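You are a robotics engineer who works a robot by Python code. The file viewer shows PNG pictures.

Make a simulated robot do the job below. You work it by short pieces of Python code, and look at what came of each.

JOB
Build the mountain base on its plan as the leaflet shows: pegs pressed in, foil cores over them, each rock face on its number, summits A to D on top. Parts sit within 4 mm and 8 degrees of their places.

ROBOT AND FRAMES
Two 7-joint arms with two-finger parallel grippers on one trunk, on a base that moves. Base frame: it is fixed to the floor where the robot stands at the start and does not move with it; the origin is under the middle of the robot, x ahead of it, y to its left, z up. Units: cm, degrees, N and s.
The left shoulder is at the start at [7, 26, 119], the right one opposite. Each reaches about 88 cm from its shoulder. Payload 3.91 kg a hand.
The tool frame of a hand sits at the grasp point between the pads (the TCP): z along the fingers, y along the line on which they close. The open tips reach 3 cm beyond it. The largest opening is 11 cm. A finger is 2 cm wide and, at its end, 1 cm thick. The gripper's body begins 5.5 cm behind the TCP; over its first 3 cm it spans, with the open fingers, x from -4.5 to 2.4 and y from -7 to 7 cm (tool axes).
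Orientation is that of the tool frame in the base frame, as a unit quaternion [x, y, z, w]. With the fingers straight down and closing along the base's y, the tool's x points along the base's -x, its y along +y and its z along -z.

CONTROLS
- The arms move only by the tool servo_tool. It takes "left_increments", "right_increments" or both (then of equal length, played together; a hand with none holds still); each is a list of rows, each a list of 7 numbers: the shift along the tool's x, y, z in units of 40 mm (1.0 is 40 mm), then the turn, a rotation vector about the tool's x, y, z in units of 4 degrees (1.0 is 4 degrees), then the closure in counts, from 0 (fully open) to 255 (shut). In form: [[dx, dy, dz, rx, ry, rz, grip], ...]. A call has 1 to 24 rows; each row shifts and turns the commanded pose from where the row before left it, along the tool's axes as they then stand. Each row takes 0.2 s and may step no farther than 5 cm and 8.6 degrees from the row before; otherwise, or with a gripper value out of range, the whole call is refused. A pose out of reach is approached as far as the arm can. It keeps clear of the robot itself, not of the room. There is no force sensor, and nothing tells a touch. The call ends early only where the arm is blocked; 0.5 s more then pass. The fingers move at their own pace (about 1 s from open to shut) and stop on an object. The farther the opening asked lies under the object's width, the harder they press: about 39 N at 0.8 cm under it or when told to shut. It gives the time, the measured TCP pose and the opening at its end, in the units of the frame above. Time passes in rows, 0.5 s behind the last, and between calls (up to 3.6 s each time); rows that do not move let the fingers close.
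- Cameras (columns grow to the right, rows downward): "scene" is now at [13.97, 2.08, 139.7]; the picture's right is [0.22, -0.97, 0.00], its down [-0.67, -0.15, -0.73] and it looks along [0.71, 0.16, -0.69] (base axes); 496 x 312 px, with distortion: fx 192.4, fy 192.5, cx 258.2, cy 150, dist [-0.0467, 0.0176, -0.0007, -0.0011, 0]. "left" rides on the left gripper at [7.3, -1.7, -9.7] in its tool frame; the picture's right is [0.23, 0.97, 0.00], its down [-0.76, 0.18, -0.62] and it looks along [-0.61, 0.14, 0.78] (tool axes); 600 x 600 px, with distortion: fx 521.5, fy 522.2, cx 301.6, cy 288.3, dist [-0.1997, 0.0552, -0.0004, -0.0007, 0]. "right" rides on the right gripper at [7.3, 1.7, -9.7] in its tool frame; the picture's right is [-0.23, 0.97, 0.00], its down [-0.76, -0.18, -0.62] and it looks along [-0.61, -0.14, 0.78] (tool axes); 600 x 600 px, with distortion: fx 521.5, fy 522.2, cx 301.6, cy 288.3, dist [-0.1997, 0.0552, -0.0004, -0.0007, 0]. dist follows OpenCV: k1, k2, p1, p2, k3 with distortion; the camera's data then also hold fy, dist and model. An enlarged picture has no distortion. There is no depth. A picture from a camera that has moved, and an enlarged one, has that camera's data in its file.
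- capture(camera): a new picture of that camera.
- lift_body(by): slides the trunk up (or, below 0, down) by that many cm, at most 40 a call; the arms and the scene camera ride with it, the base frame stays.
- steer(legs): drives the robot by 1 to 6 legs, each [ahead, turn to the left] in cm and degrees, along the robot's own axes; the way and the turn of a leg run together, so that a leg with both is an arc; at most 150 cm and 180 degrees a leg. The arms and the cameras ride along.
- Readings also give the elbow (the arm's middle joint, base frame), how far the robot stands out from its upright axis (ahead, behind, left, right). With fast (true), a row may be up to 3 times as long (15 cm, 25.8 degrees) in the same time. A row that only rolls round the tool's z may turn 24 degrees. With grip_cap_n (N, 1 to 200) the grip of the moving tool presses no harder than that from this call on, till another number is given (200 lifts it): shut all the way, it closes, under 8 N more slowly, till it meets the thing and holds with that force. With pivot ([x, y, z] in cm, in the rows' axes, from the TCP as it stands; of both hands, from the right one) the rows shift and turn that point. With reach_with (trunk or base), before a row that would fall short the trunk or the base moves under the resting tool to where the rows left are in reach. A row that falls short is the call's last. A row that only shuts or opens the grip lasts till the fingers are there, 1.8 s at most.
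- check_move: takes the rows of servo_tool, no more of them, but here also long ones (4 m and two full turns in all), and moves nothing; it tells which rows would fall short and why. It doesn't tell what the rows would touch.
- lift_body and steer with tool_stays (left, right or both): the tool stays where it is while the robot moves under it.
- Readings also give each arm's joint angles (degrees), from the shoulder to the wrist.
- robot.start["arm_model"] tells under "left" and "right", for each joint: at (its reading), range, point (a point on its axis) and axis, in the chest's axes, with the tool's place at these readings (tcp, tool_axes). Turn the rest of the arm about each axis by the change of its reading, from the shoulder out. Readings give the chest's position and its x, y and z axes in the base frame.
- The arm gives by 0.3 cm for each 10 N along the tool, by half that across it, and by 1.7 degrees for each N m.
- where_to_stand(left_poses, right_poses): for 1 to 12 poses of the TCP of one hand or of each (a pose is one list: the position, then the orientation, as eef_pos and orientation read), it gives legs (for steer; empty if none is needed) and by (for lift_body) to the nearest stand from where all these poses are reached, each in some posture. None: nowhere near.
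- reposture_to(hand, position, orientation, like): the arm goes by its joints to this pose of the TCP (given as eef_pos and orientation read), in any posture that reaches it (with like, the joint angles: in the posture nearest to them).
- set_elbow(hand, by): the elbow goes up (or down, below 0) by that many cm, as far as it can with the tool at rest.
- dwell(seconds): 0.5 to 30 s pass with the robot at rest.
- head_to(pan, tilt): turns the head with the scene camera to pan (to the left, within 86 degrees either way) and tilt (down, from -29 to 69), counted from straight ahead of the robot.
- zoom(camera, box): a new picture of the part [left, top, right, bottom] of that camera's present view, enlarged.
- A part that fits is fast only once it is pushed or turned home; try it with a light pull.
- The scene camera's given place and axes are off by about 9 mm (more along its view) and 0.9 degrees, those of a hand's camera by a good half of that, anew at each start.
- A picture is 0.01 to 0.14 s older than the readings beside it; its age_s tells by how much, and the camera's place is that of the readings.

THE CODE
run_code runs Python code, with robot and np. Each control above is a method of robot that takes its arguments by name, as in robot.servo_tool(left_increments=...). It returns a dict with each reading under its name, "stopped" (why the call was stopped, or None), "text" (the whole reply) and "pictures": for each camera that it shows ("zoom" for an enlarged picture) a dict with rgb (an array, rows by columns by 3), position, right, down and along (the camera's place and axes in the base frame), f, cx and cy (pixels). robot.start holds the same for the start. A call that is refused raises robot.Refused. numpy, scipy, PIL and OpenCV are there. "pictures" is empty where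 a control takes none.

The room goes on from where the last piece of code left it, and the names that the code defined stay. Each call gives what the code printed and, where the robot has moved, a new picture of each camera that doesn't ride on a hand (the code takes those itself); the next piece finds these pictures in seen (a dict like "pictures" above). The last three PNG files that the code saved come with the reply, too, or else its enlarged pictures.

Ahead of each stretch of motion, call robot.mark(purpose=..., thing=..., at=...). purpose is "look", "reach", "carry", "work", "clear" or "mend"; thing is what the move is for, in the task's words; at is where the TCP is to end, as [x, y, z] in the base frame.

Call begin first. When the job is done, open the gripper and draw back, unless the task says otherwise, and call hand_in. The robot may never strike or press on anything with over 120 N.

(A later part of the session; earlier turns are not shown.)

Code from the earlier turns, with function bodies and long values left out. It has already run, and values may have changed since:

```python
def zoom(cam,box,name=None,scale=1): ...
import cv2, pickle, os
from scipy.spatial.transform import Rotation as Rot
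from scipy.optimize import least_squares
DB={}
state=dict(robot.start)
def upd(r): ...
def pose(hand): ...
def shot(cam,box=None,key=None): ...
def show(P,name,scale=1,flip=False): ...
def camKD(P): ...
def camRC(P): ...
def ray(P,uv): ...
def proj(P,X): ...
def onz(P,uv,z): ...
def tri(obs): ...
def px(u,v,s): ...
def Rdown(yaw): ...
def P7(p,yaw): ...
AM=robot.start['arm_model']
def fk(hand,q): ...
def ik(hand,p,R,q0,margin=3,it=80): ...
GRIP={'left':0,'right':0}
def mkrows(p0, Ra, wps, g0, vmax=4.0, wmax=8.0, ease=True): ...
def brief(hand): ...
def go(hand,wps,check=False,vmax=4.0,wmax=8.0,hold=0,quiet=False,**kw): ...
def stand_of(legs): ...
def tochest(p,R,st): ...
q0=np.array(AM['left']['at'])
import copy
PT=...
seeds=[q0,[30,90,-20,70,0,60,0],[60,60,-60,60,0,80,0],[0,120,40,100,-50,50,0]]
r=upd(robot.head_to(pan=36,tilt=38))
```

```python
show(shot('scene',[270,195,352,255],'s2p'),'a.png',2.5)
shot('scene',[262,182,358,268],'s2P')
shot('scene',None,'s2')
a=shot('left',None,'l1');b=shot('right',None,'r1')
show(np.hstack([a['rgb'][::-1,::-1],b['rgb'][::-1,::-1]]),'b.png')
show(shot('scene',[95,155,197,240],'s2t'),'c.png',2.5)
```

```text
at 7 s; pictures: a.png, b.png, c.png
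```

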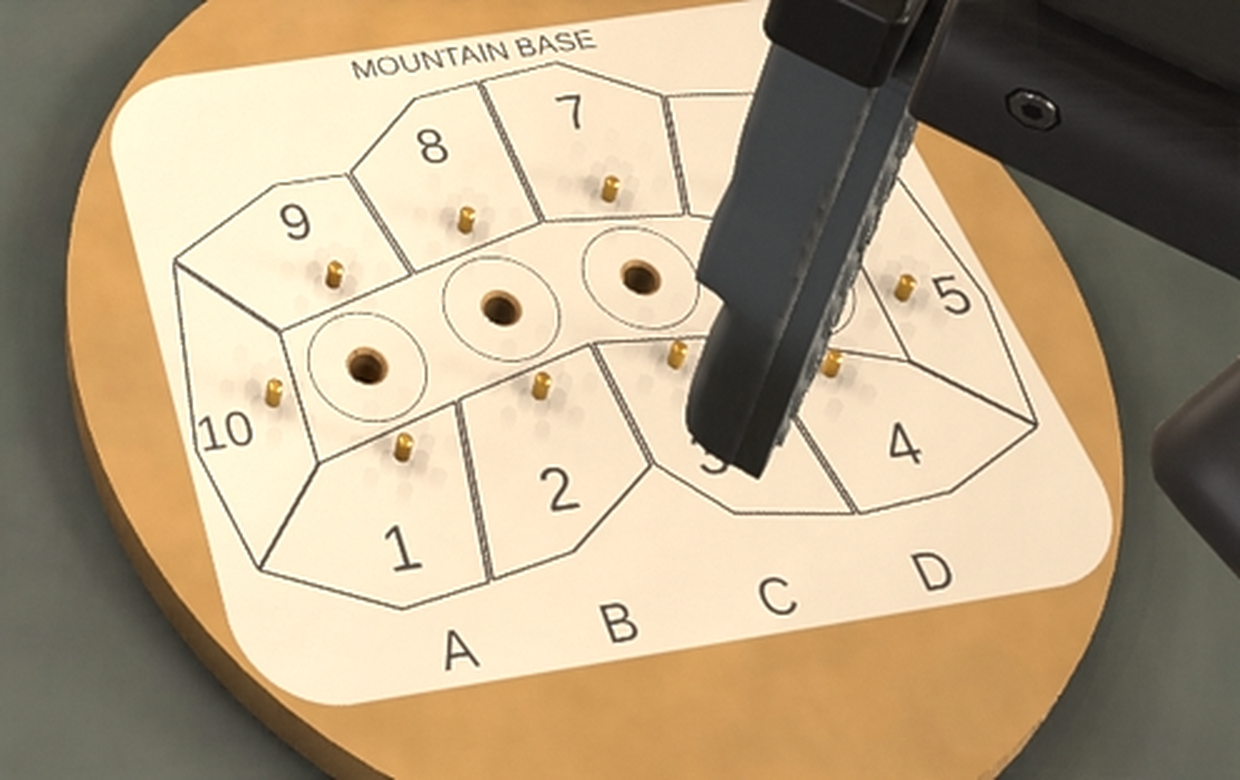

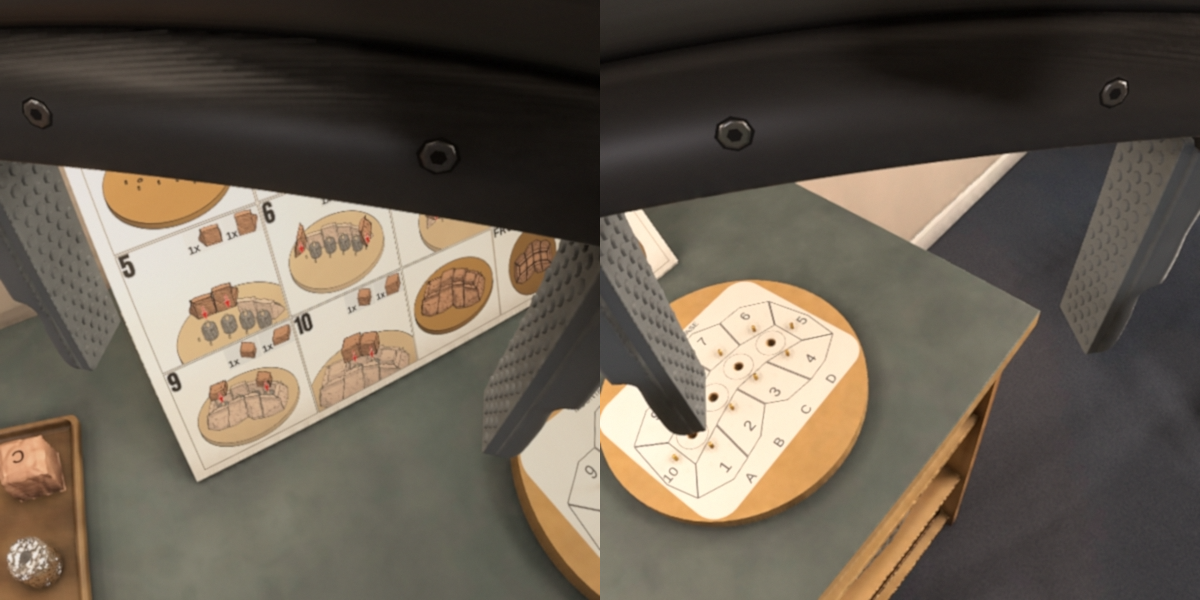

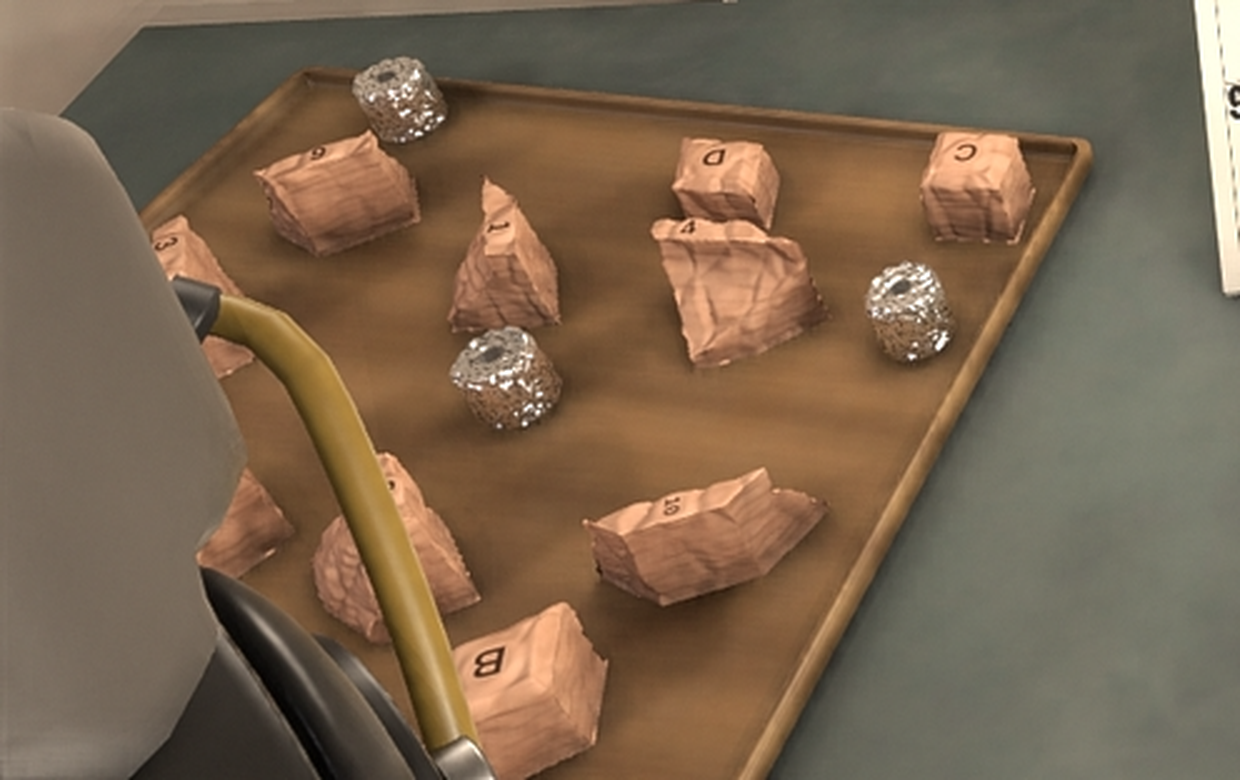

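```python
show(shot('left',[40,240,300,500][0:4],'l1a'),'a.png',1.7,True)
show(shot('left',[170,150,430,410],'l1b'),'b.png',1.7,True)
show(shot('right',[355,85,575,315],'r1z'),'c.png',1.7,True)
shot('left',[0,0,150,220],'l1p');shot('left',[480,0,600,200],'l1t')
```

```text
at 7 s; pictures: a.png, b.png, c.png
```

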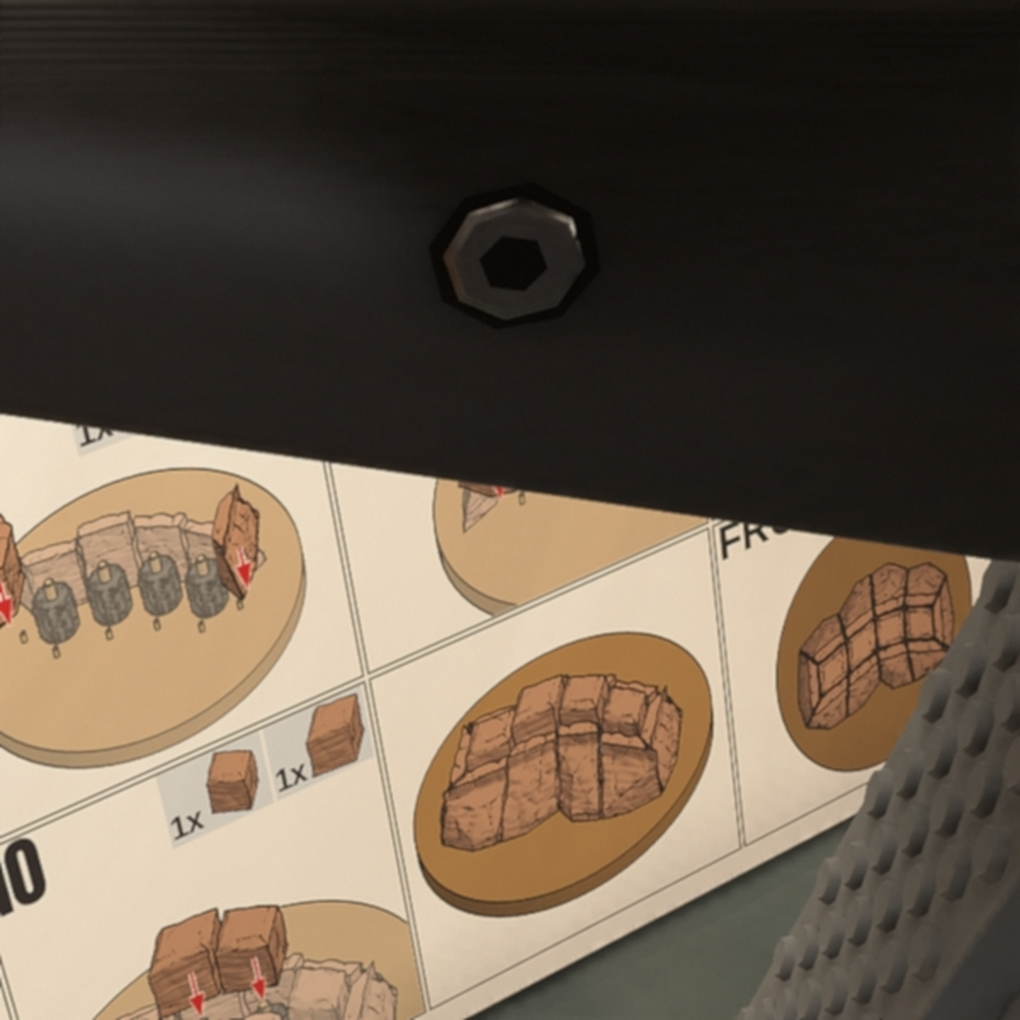

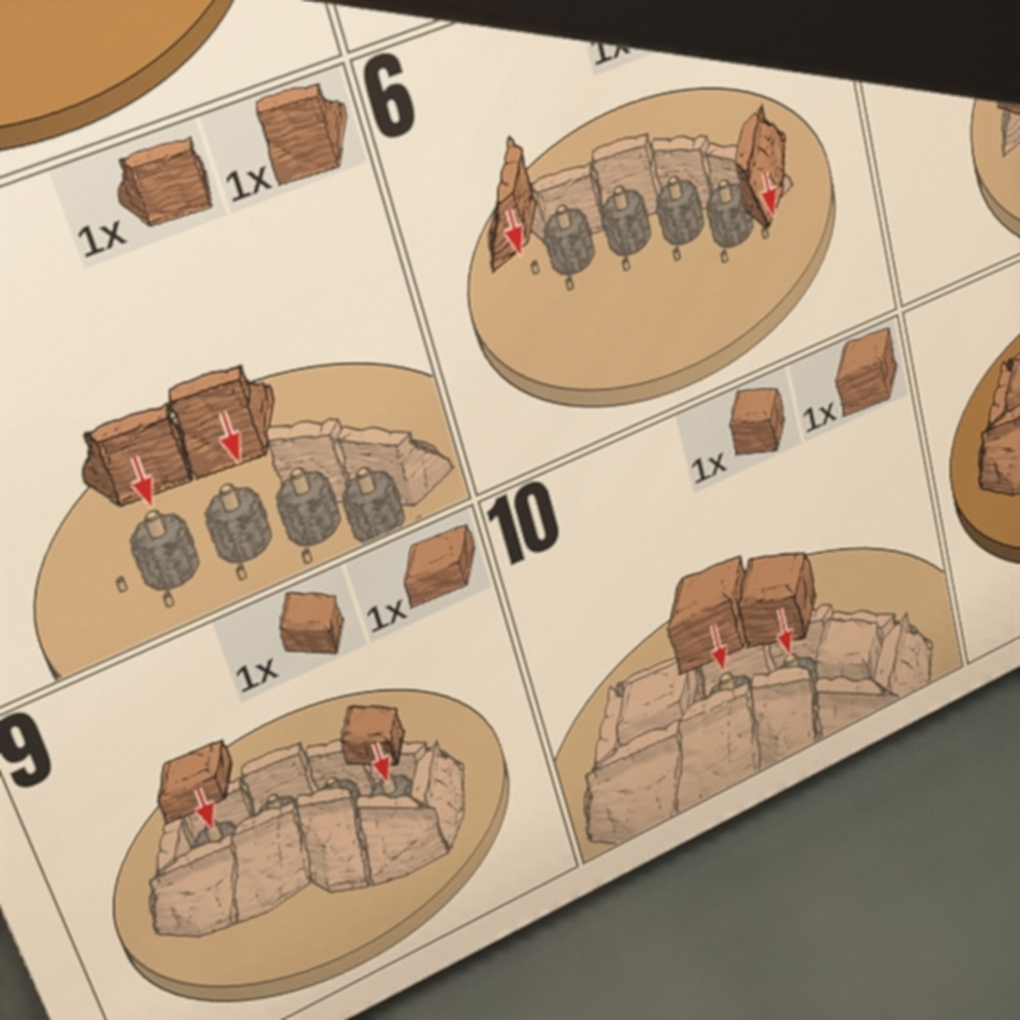

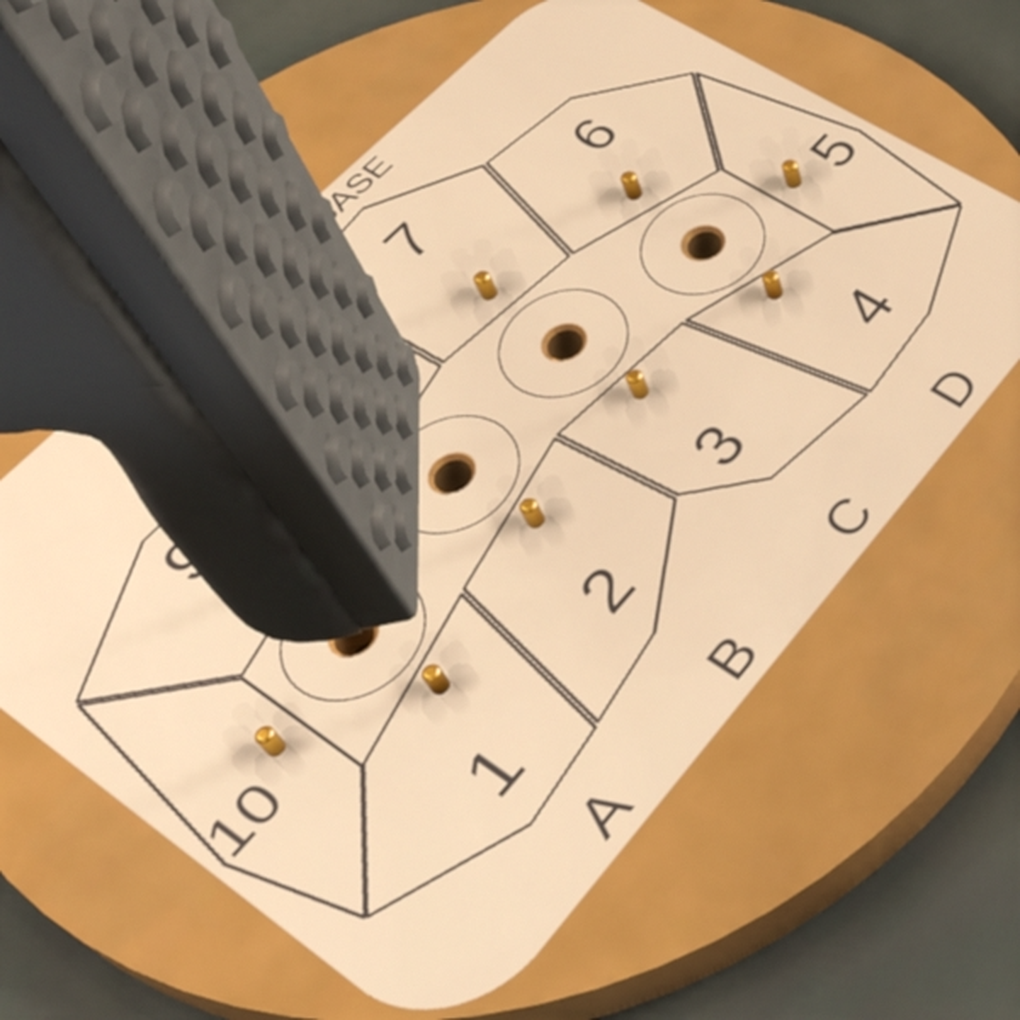

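```python
def chest():
    return np.array(state['chest position']),Rot.from_matrix(np.array(state['chest axes']).T)
def ikw(hand,p,R,q0=None,dz=0,**k):
    c,Rc=chest()
    return ik(hand,Rc.inv().apply(np.array(p)-c-[0,0,dz]),Rc.inv()*R,state[hand+'_joint angles'] if q0 is None else q0,**k)
def mount(P):
    Rm=np.stack([P['right'],P['down'],P['along']],1);return P['tR'].inv().apply(np.array(P['position'])-P['tp']),Rot.from_matrix(P['tR'].inv().as_matrix()@Rm)
for k in ('r0','r1','l0','l1'):
    t,Rm=mount(DB[k]);print(k,t,Rm.as_rotvec(degrees=True))
tm,Rmm=mount(DB['r1'])
T=np.array([74.5,-12,84]);res=[]
for az in (45,60):
  for el in (38,):
    a=np.array([np.cos(np.radians(az))*np.cos(np.radians(el)),np.sin(np.radians(az))*np.cos(np.radians(el)),-np.sin(np.radians(el))])
    C=T-42*a;rt=np.cross(a,[0,0,1]);rt/=np.linalg.norm(rt);dn=np.cross(a,rt)
    for roll in range(0,360,30):
        Rc_=Rot.from_matrix(np.stack([rt,dn,a],1))*Rot.from_euler('z',roll,degrees=True)*Rot.from_euler('x',-4,degrees=True)
        Rt=Rc_*Rmm.inv();pt=C-Rt.apply(tm)
        q,e=ikw('right',pt,Rt)
        print(az,el,roll,'tcp',pt.round(0),'z',Rt.apply([0,0,1]).round(2),'q',q.round(0),'err',round(e,2),'turn',round(np.degrees((Rt*pose('right')[1].inv()).magnitude())))
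```

```text
r0 [ 7.296  1.521 -9.833] [-27.569 -34.353  98.541]
r1 [ 7.246  1.7   -9.85 ] [-27.427 -34.554  98.844]
l0 [ 7.324 -1.765 -9.695] [-32.44  -25.7    74.014]
l1 [ 7.264 -1.732 -9.67 ] [-32.662 -25.627  73.772]
45 38 0 tcp [ 58. -29. 102.] z [ 0.71  0.71 -0.06] q [  53.   55.  -73.  123.   -6.    5. -128.] err 0.01 turn 120
45 38 30 tcp [ 58. -29. 102.] z [ 0.87  0.47 -0.12] q [  49.   53.  -72.  134.   -1.  -22. -107.] err 0.0 turn 146
45 38 60 tcp [ 58. -28. 102.] z [ 0.93  0.24 -0.28] q [ 59.  49. -80. 141.  -5. -51. -74.] err 0.07 turn 172
45 38 90 tcp [ 58. -28. 102.] z [ 0.86  0.06 -0.51] q [ 127.  -20. -144.  141.  -81.  -71. -169.] err 26.37 turn 162
45 38 120 tcp [ 58. -28. 102.] z [ 0.68 -0.01 -0.73] q [ 122.  -20. -144.  141.  -81.  -69. -169.] err 19.56 turn 136
45 38 150 tcp [ 58. -28. 103.] z [ 0.45  0.04 -0.89] q [ 119.  -20. -144.  141.  -81.  -67. -169.] err 15.82 turn 111
45 38 180 tcp [ 58. -28. 103.] z [ 0.21  0.21 -0.95] q [ 119.  -17. -129.  141.  -81.  -46. -169.] err 17.17 turn 87
45 38 210 tcp [ 58. -29. 103.] z [ 0.04  0.45 -0.89] q [ 147.  -12. -144.  131.  -13.   -5. -169.] err 18.63 turn 68
45 38 240 tcp [ 58. -29. 102.] z [-0.01  0.68 -0.73] q [ 104.   16. -144.   68.   48.   82. -169.] err 9.66 turn 58
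45 38 270 tcp [ 58. -29. 102.] z [ 0.06  0.86 -0.51] q [ 112.   27. -144.   95.   22.   54. -169.] err 3.8 turn 61
45 38 300 tcp [ 58. -29. 102.] z [ 0.23  0.93 -0.28] q [  92.   46. -112.  105.   -6.   41. -169.] err 0.0 turn 75
45 38 330 tcp [ 58. -29. 102.] z [ 0.47  0.87 -0.12] q [  62.   52.  -76.  113.  -17.   26. -151.] err 0.0 turn 96
60 38 0 tcp [ 63. -33. 102.] z [ 0.5   0.86 -0.06] q [  61.   47.  -72.  100.  -18.   34. -130.] err 0.0 turn 112
60 38 30 tcp [ 62. -32. 102.] z [ 0.72  0.68 -0.12] q [  58.   52.  -71.  114.  -12.    9. -102.] err 0.0 turn 135
60 38 60 tcp [ 62. -32. 102.] z [ 0.84  0.47 -0.28] q [ 62.  52. -72. 124. -19. -17. -71.] err 0.0 turn 160
60 38 90 tcp [ 62. -32. 102.] z [ 0.82  0.28 -0.51] q [ 130.  -20. -144.  141.  -81.  -75. -169.] err 29.35 turn 175
60 38 120 tcp [ 62. -32. 102.] z [ 0.66  0.17 -0.73] q [ 125.  -20. -144.  141.  -81.  -72. -169.] err 23.38 turn 149
60 38 150 tcp [ 63. -32. 103.] z [ 0.42  0.16 -0.89] q [ 122.  -20. -144.  141.  -81.  -69. -169.] err 20.09 turn 125
60 38 180 tcp [ 63. -32. 103.] z [ 0.15  0.26 -0.95] q [ 115.  -20. -144.  141.  -81.  -80. -169.] err 20.9 turn 102
60 38 210 tcp [ 63. -32. 103.] z [-0.07  0.44 -0.89] q [ 114.    2. -111.  141.  -81.  -34. -169.] err 23.97 turn 82
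60 38 240 tcp [ 63. -32. 102.] z [-0.19  0.66 -0.73] q [  97.   10. -144.   45.   81.   95. -147.] err 3.04 turn 69
60 38 270 tcp [ 63. -33. 102.] z [-0.17  0.85 -0.51] q [ 104.   20. -144.   70.   36.   77. -169.] err 0.86 turn 65
60 38 300 tcp [ 63. -33. 102.] z [-0.01  0.96 -0.28] q [  95.   32. -122.   79.    7.   70. -165.] err 0.0 turn 74
60 38 330 tcp [ 63. -33. 102.] z [ 0.23  0.97 -0.12] q [  71.   41.  -78.   86.  -32.   54. -162.] err 0.0 turn 90
at 7 s; pictures: none, as the robot has not moved
```

```python
az,el=60,38
a=np.array([np.cos(np.radians(az))*np.cos(np.radians(el)),np.sin(np.radians(az))*np.cos(np.radians(el)),-np.sin(np.radians(el))])
C=T-46*a;rt=np.cross(a,[0,0,1]);rt/=np.linalg.norm(rt);dn=np.cross(a,rt)
Rc_=Rot.from_matrix(np.stack([rt,dn,a],1))*Rot.from_euler('z',-12,degrees=True)*Rot.from_euler('x',-3,degrees=True)
Rrv=Rc_*Rmm.inv();prv=C-Rrv.apply(tm);print(prv,Rrv.apply([0,0,1]))
rr=mkrows(*pose('right'),[(prv,Rrv,0)],0)
def gcount(w): return int(round(255*(1-w/11.0)))
lr=mkrows(*pose('left'),[([63,45,108],Rdown(-36),gcount(7)),([49,67,99],Rdown(-45),gcount(3.5))],0)
print(len(rr),len(lr))
def pad(a,n): return a+[[0,0,0,0,0,0,a[-1][6]]]*(n-len(a))
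n_=max(len(rr),len(lr));rr=pad(rr,n_);lr=pad(lr,n_)
print(robot.check_move(left_increments=lr,right_increments=rr)['text'])
```

```text
[ 61.196 -35.172 104.471] [ 0.39   0.919 -0.053]
14 16
every row is in reach
at 7 s; pictures: scene
```

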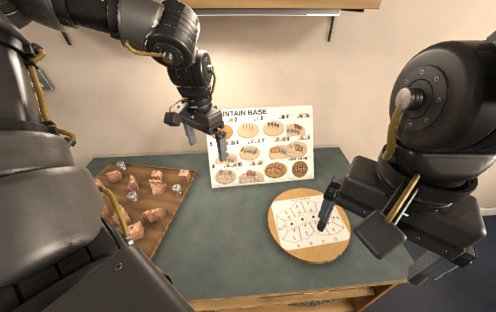

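```python
robot.mark(purpose='reach',thing='peg',at=[49,67,99])
r=upd(robot.servo_tool(left_increments=lr,right_increments=rr));GRIP['left']=lr[-1][6]
brief('left');brief('right');print(state['chest position'],state['robot x, y, heading'],state['left_elbow'])
a=shot('left',None,'l2');b=shot('right',None,'r2')
show(np.hstack([a['rgb'][::-1,::-1],b['rgb']]),'b.png')
```

```text
left p [49.04 67.05 99.12] yaw,pitch,roll [-44.922   0.193   0.168] w 3.48 q [57.1, 142.5, -90.1, 103.3, -63.2, 19.8, 38.4] stopped None
right p [ 61.13 -35.07 104.45] yaw,pitch,roll [-31.068  67.088  81.644] w 11.01 q [67.8, 49.5, -75.6, 96.8, -19.4, 45.8, -137.4] stopped None
[20.22, 2.15, 118.9] [20.49, 2.19, -27.6] [29.59, 55.72, 134.15]
at 11 s; pictures: scene, b.png
```

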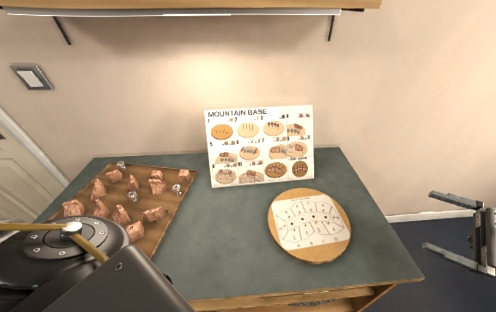

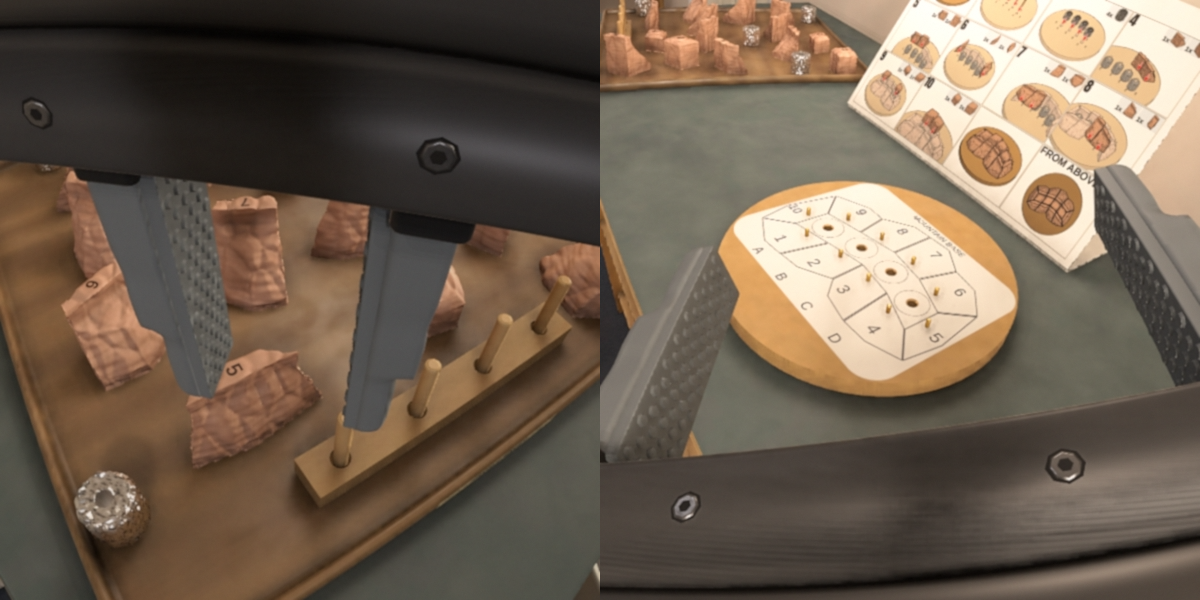

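```python
show(shot('scene',[270,195,352,250],'s3p'),'a.png',2.5)
shot('scene',[262,182,358,268],'s3P');shot('scene',None,'s3')
show(shot('right',[150,160,390,400],'r2z'),'b.png',2)
shot('right',[150,180,290,320],'r2a');shot('right',[225,215,385,375],'r2b')
shot('right',[0,0,140,140],'r2t1');shot('right',[130,0,270,140],'r2t2')
shot('scene',[45,158,135,222],'s3a');shot('scene',[108,158,198,216],'s3b');shot('scene',[100,190,190,247],'s3c')
show(shot('left',[0,70,330,400],'l2z'),'c.png',2,True)
shot('left',[190,85,330,225],'l2a');shot('left',[260,120,430,290],'l2r5');shot('left',[410,190,560,340],'l2r6');shot('left',[430,30,550,150],'l2c');shot('left',[280,275,420,415],'l2r7');shot('left',[170,150,470,450],'l2f')
```

```text
at 11 s; pictures: a.png, b.png, c.png
```

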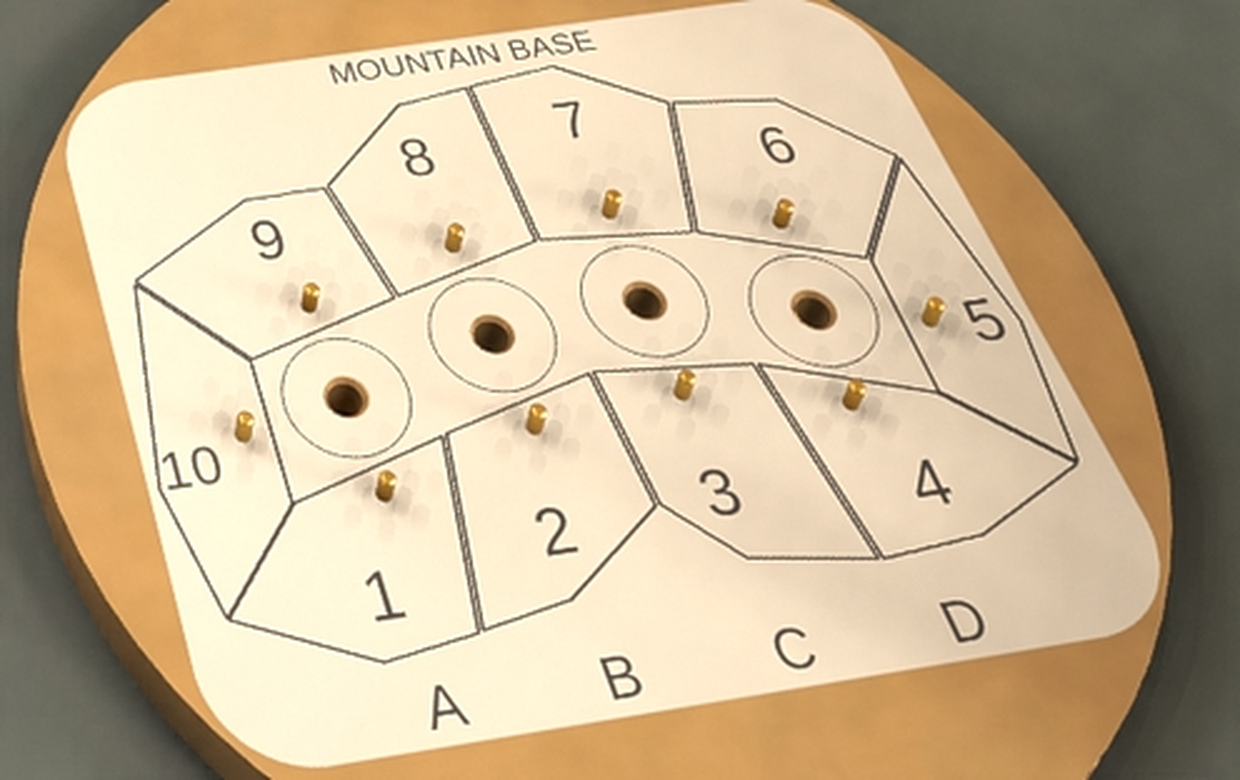

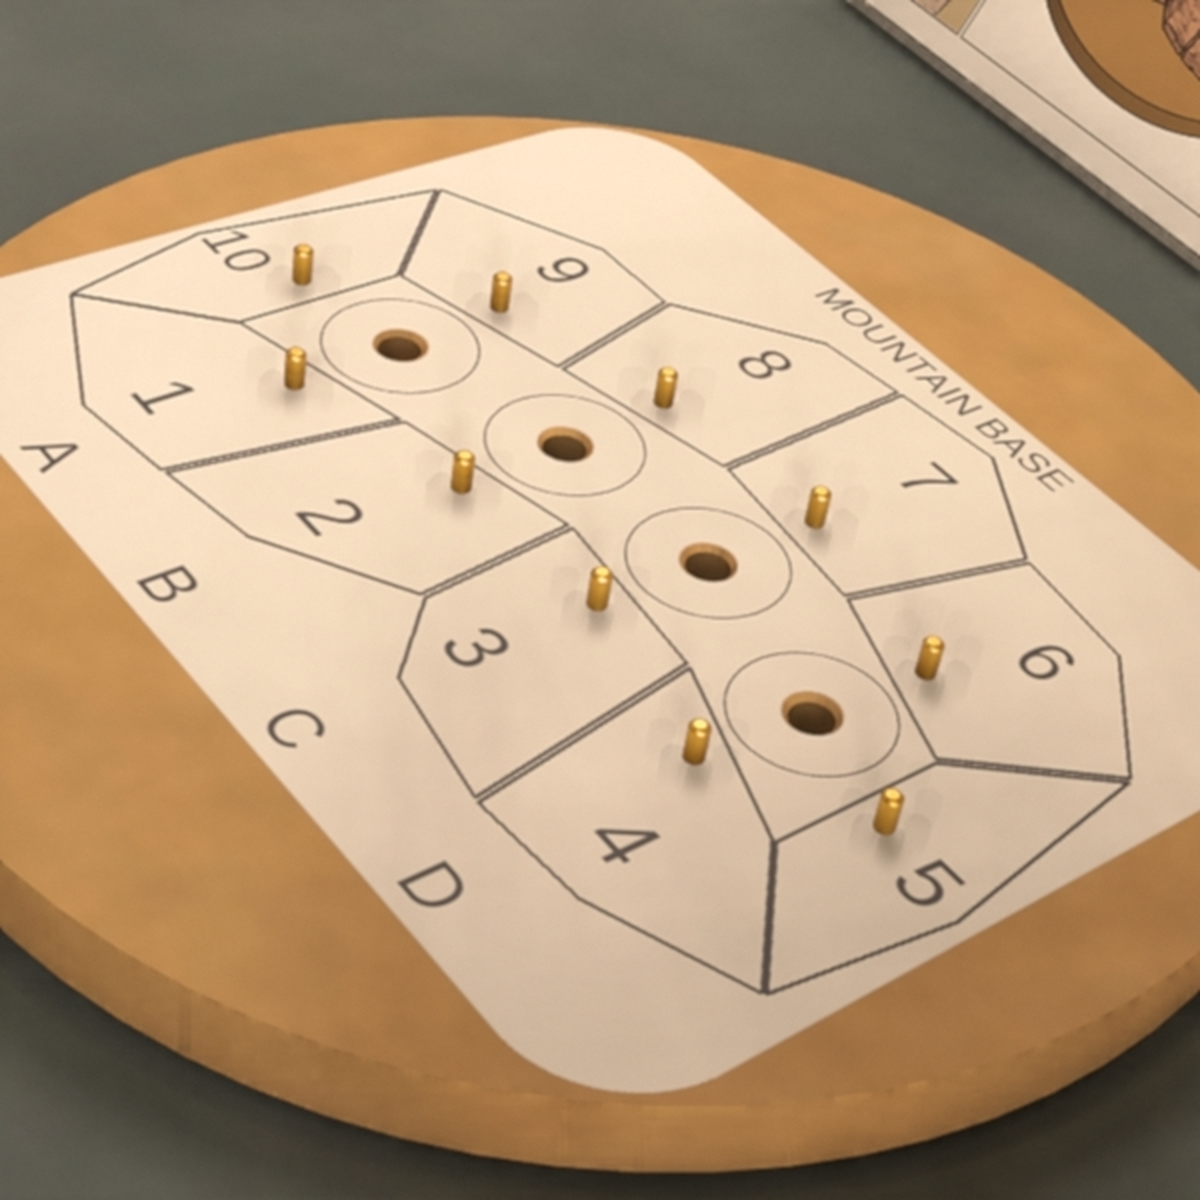

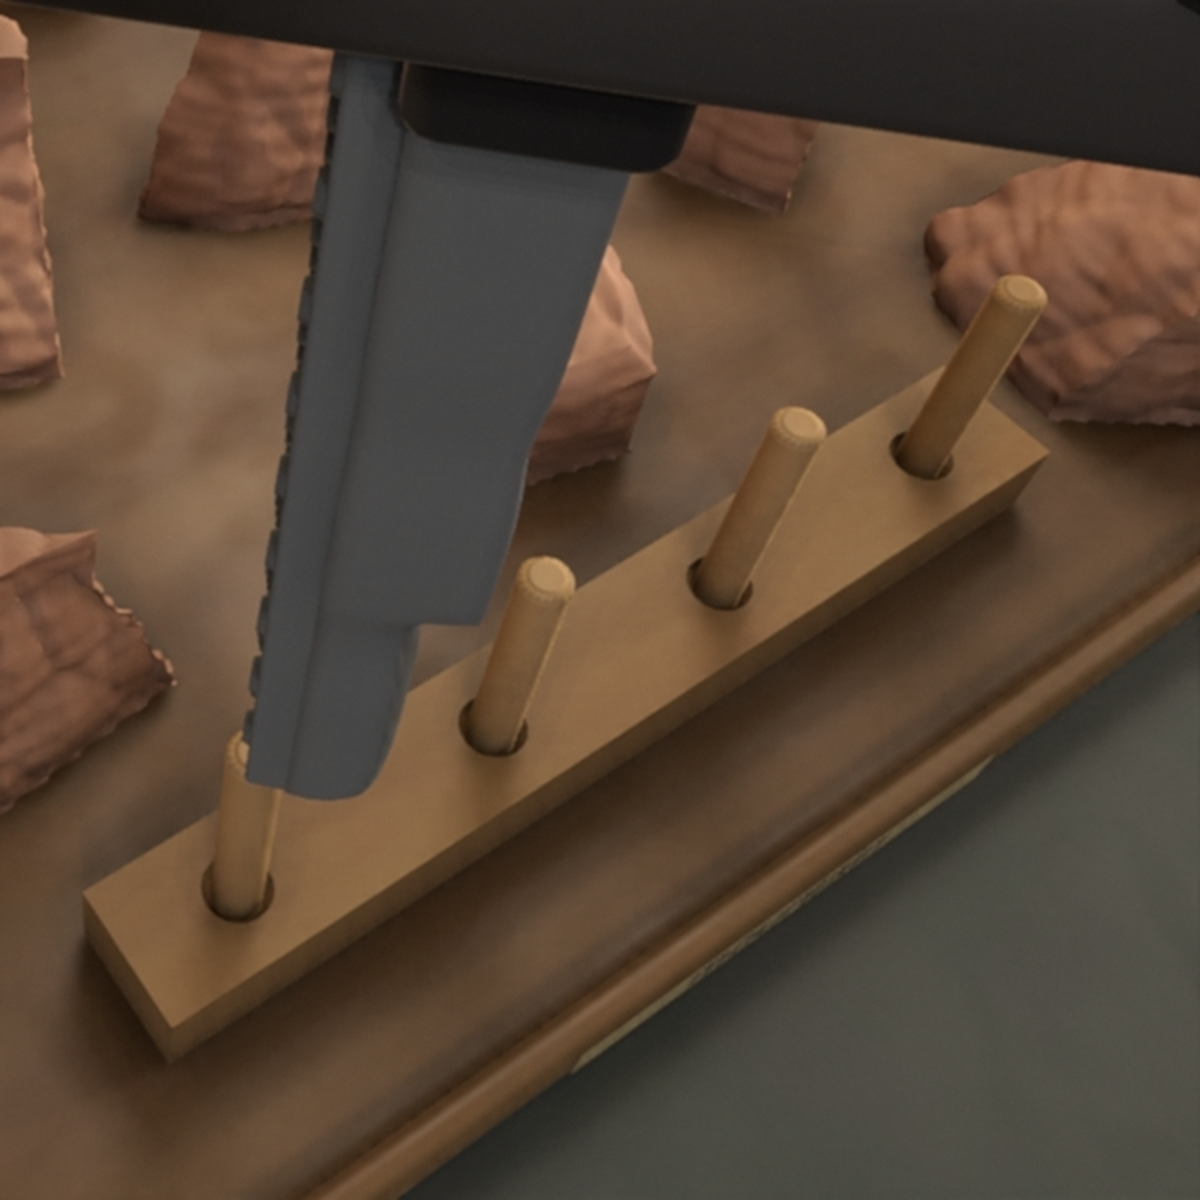

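```python
def crop(P,c,h=40,s=5,flip=False,grid=True):
    a=P['rgb'];x0=int(round(c[0]))-h;y0=int(round(c[1]))-h
    M=np.array([[s,0,-x0*s+(s-1)/2],[0,s,-y0*s+(s-1)/2]],float)
    o=cv2.warpAffine(a,M,(2*h*s,2*h*s),flags=cv2.INTER_CUBIC)
    return o,(x0,y0,s)
shot('left',[190,150,290,250],'l2fa');shot('left',[350,185,450,285],'l2fb')
def gam(a,g=0.6): return (255*(a/255.)**g).astype(np.uint8)
show(gam(np.hstack([DB['l2fa']['rgb'],DB['l2fb']['rgb']])),'a.png')
t=[crop(DB['l1'],(110,175),50,6)[0],crop(DB['l1'],(505,255),50,6)[0]]
show(gam(np.hstack(t)),'b.png')
show(DB['s1a'],'c.png',2.5)
```

```text
at 11 s; pictures: a.png, b.png, c.png
```

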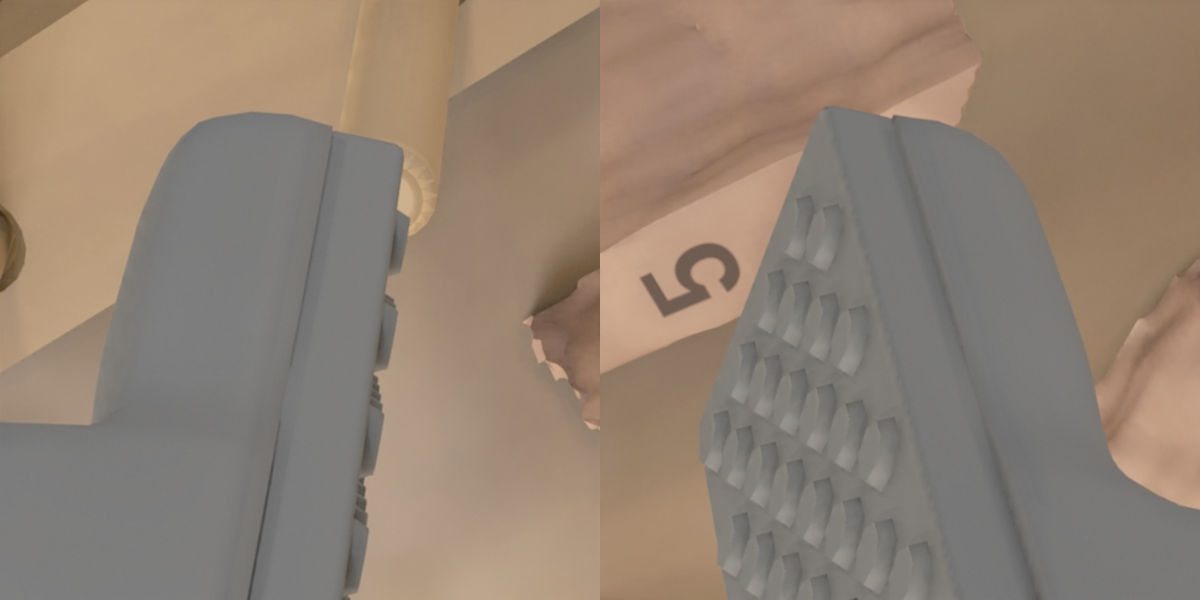

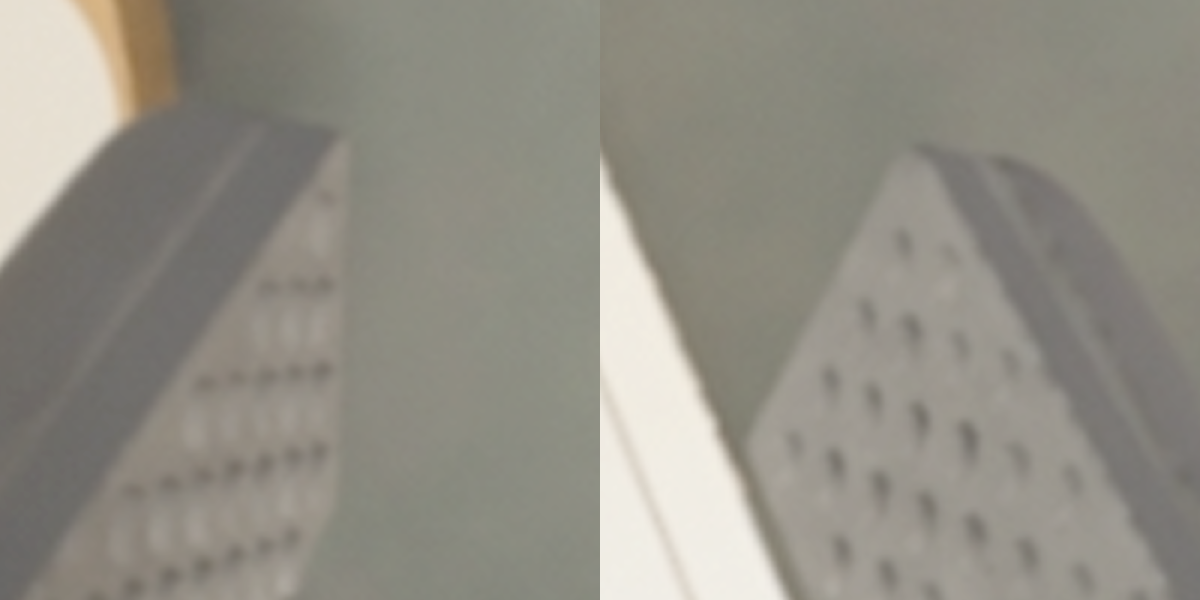

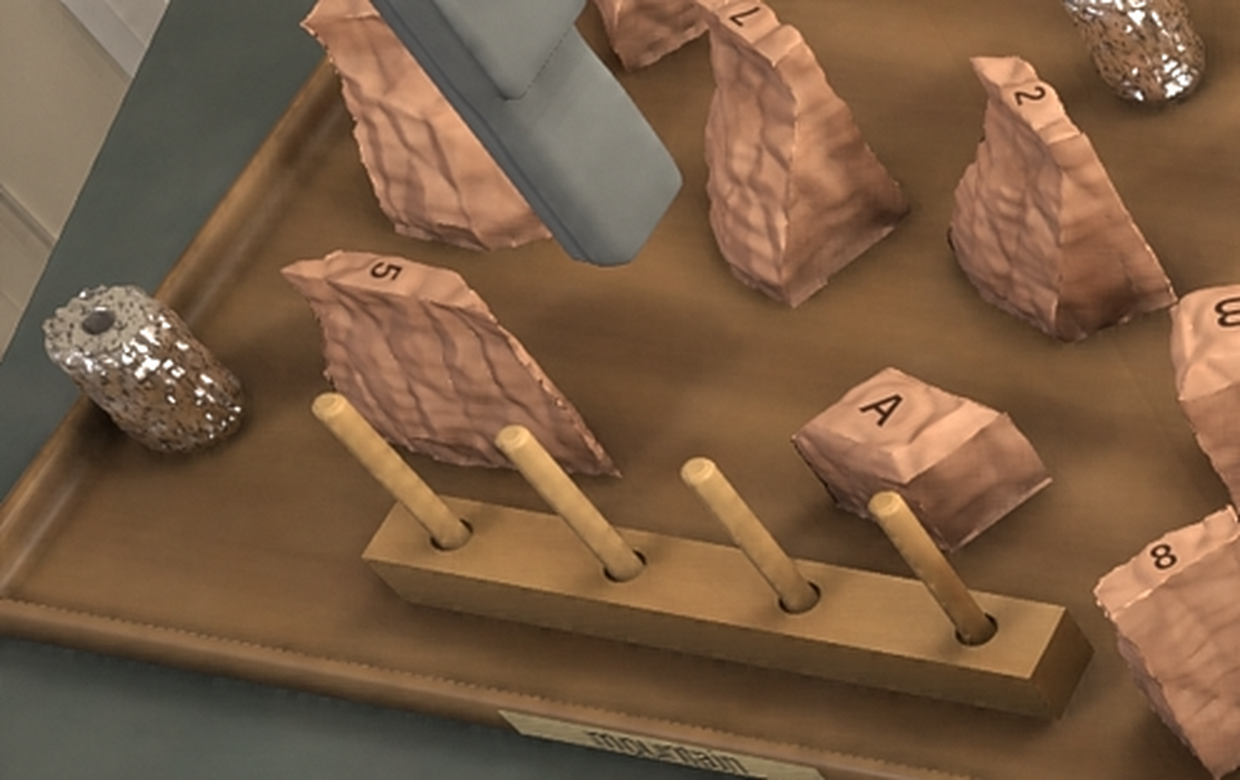

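```python
open('geo.py','w').write(r'''
import numpy as np, cv2
from scipy.spatial.transform import Rotation as Rot
from scipy.ndimage import map_coordinates, gaussian_filter
def ridge(P,pts,nrm,search,sig,thr=0.04):
    g=P['rgb'].astype(float).mean(2);g=gaussian_filter(g,0.7)
    s=np.arange(-search-3*sig,search+3*sig+.01,0.25);out=[];H,W=g.shape
    from scipy.ndimage import gaussian_filter1d as gf
    col=P['rgb'].astype(float)
    for i,(p,n) in enumerate(zip(pts,nrm)):
        if not(6<p[0]<W-7 and 6<p[1]<H-7): continue
        t=np.array([-n[1],n[0]]);pr=0
        for k in(-1.5,0,1.5):
            q=p+s[:,None]*n+k*t;pr=pr+map_coordinates(g,[q[:,1],q[:,0]],order=1,mode='nearest')/3
        d2=gf(pr,sig*4,order=2,mode='nearest')*(sig*4)**2
        m=np.abs(s)<=search;j=np.argmax(np.where(m,d2,-1e9))
        if abs(s[j])>=search-.2: continue
        o=int(sig*4*2.8);a,b=pr[max(j-o,0)],pr[min(j+o,len(s)-1)]
        if min(a,b)<P.get('paper',120) or abs(a-b)>0.09*max(a,b) or (min(a,b)-pr[j])<thr*a: continue
        dj=0.5*(d2[j-1]-d2[j+1])/(d2[j-1]-2*d2[j]+d2[j+1])
        out.append((i,p+(s[j]+dj*.25)*n))
    return out
''')
import importlib,sys
sys.path.insert(0,'.');import geo;importlib.reload(geo)
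VN=['I%d'%i for i in range(1,11)]+['O%d'%i for i in range(1,11)]+['M%d'%i for i in range(1,11)]+['HA','HB','HC','HD']
VI={n:i for i,n in enumerate(VN)}
EDG=[]
for i in range(1,11):
    j=i%10+1;EDG+=[(VI['I%d'%i],VI['I%d'%j]),(VI['O%d'%i],VI['M%d'%i]),(VI['M%d'%i],VI['O%d'%j])]
RAD=[(VI['I%d'%i],VI['O%d'%i]) for i in range(1,11)]
r2pts=[(243,322),(399,420),(570,526),(689,665),(774,842),(937,762),(849,598),(728,466),(563,367),(401,274),(72,294),(165,470),(424,596),(478,801),(765,993),(1130,779),(1027,561),(899,395),(666,303),(438,190),(83,404),(248,536),(399,678),(579,899),(957,922),(1118,655),(992,457),(826,342),(603,248),(199,234),(400,346),(565,445),(708,563),(812,714)]
s3pts=[(293,502),(444,436),(593,372),(757,364),(938,392),(870,257),(693,232),(537,240),(396,296),(251,359),(229,618),(480,631),(657,504),(881,557),(1076,463),(898,156),(672,102),(470,88),(327,188),(136,286),(384,661),(572,600),(749,557),(985,535),(1020,318),(777,99),(553,67),(399,104),(246,199),(160,491),(346,397),(492,335),(644,301),(814,311)]
r2pts=np.array([px(*p,2) for p in r2pts]);s3pts=np.array([px(*p,2.5) for p in s3pts])
X=np.array([tri([(DB['r2z'],a),(DB['s3p'],b)])[0] for a,b in zip(r2pts,s3pts)]);print(X[:,2].mean(),X[:,2].std(),X[-4:])
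PV=np.array([onz(DB['r2z'],p,X[:,2].mean())[:2] for p in r2pts]);PZ=X[:,2].mean();PRAD=1.5
def hom(H,p):
    q=np.c_[p,np.ones(len(p))]@H.T;return q[:,:2]/q[:,2:]
def samples(step=0.35,rad=False):
    S=[]
    for a,b in EDG+(RAD if rad else []):
        L=np.linalg.norm(PV[b]-PV[a]);d=(PV[b]-PV[a])/L
        for t in np.arange(0.3,L-0.29,step): S.append((a,b,*(PV[a]+d*t),*d))
    for h in range(30,34):
        for t in np.arange(0,2*np.pi,step/1.5): S.append((h,-1,*(PV[h]+PRAD*np.array([np.cos(t),np.sin(t)])),-np.sin(t),np.cos(t)))
    return np.array(S)
def track(P,H,searches=(5,2.5),rad=False,fit=True,sig=None):
    S=samples(rad=rad)
    for se in searches:
        p=hom(H,S[:,2:4]);t=hom(H,S[:,2:4]+0.01*S[:,4:6])-p;sc=np.median(np.linalg.norm(t,axis=1))*100
        t/=np.linalg.norm(t,axis=1)[:,None];nr=np.c_[-t[:,1],t[:,0]]
        o=geo.ridge(P,p,nr,se,sig or max(1.3,sc*0.022))
        idx=np.array([a for a,b in o]);uv=np.array([b for a,b in o])
        if len(idx)<20: return None
        if fit:
            c=p[idx].mean(0);N=np.array([[1/200,0,-c[0]/200],[0,1/200,-c[1]/200],[0,0,1]])
            def mk(x): return np.linalg.inv(N)@(np.eye(3)+np.r_[x,0].reshape(3,3))@N@H
            def f(x): return np.r_[((hom(mk(x),S[idx,2:4])-uv)*nr[idx]).sum(1),x[[0,1,3,4,6,7]]*30]
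            s=least_squares(f,np.zeros(8),loss='cauchy',f_scale=max(.5,se/5));H=mk(s.x);e=s.fun[:len(idx)]
        else: e=((p[idx]-uv)*nr[idx]).sum(1)
    k=np.abs(e)<max(1.8,sc*0.03)
    return dict(ab=S[idx[k],:2].astype(int),uv=uv[k],H=H,rms=e[k].std(),n=k.sum(),sc=sc)
LOBS={}
def seed(key,names,pts): return cv2.findHomography(PV[[VI[n] for n in names]],np.array(pts,float))[0]
LOBS['r2z']=track(DB['r2z'],cv2.findHomography(PV,r2pts)[0],rad=True)
LOBS['s3p']=track(DB['s3p'],cv2.findHomography(PV,s3pts)[0],rad=True)
LOBS['r0z']=track(DB['r0z'],seed(0,['O1','O10','O6','O5'],[px(*p,1.6) for p in [(663,278),(789,443),(273,647),(120,514)]]),rad=True)
LOBS['r1z']=track(DB['r1z'],seed(0,['O1','O10','O6','O5'],[px(1019-p[0],1019-p[1],1.7) for p in [(366,915),(78,704),(696,73),(960,204)]]),rad=True)
for k,v in LOBS.items(): print(k,v and (v['n'],round(v['rms'],2),round(v['sc'])))
def overlay(P,pts,s=2,col=(255,0,0),img=None,r=1):
    a=cv2.resize(P['rgb'],None,fx=s,fy=s,interpolation=cv2.INTER_CUBIC) if img is None else img
    for p in pts:
        if np.all(np.abs(p)<5000): cv2.circle(a,(int(round(((p[0]+.5)*s-.5)*16)),int(round(((p[1]+.5)*s-.5)*16))),int(r*16),col,-1,cv2.LINE_AA,4)
    return a
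show(np.hstack([overlay(DB[k],LOBS[k]['uv'],1.3) for k in ('r2z','r0z')]),'a.png')
show(DB['s1p'],'b.png',2.5)
```

```text
82.84072785760156 0.04711881609561988 [[ 69.905  -4.756  82.852]
 [ 72.105  -8.276  82.814]
 [ 73.589 -12.027  82.792]
 [ 73.91  -16.144  82.785]]
r2z (np.int64(436), np.float64(0.53), 23)
s3p (np.int64(427), np.float64(0.41), 16)
r0z (np.int64(427), np.float64(0.41), 16)
r1z (np.int64(337), np.float64(0.53), 24)
at 11 s; pictures: a.png, b.png
```

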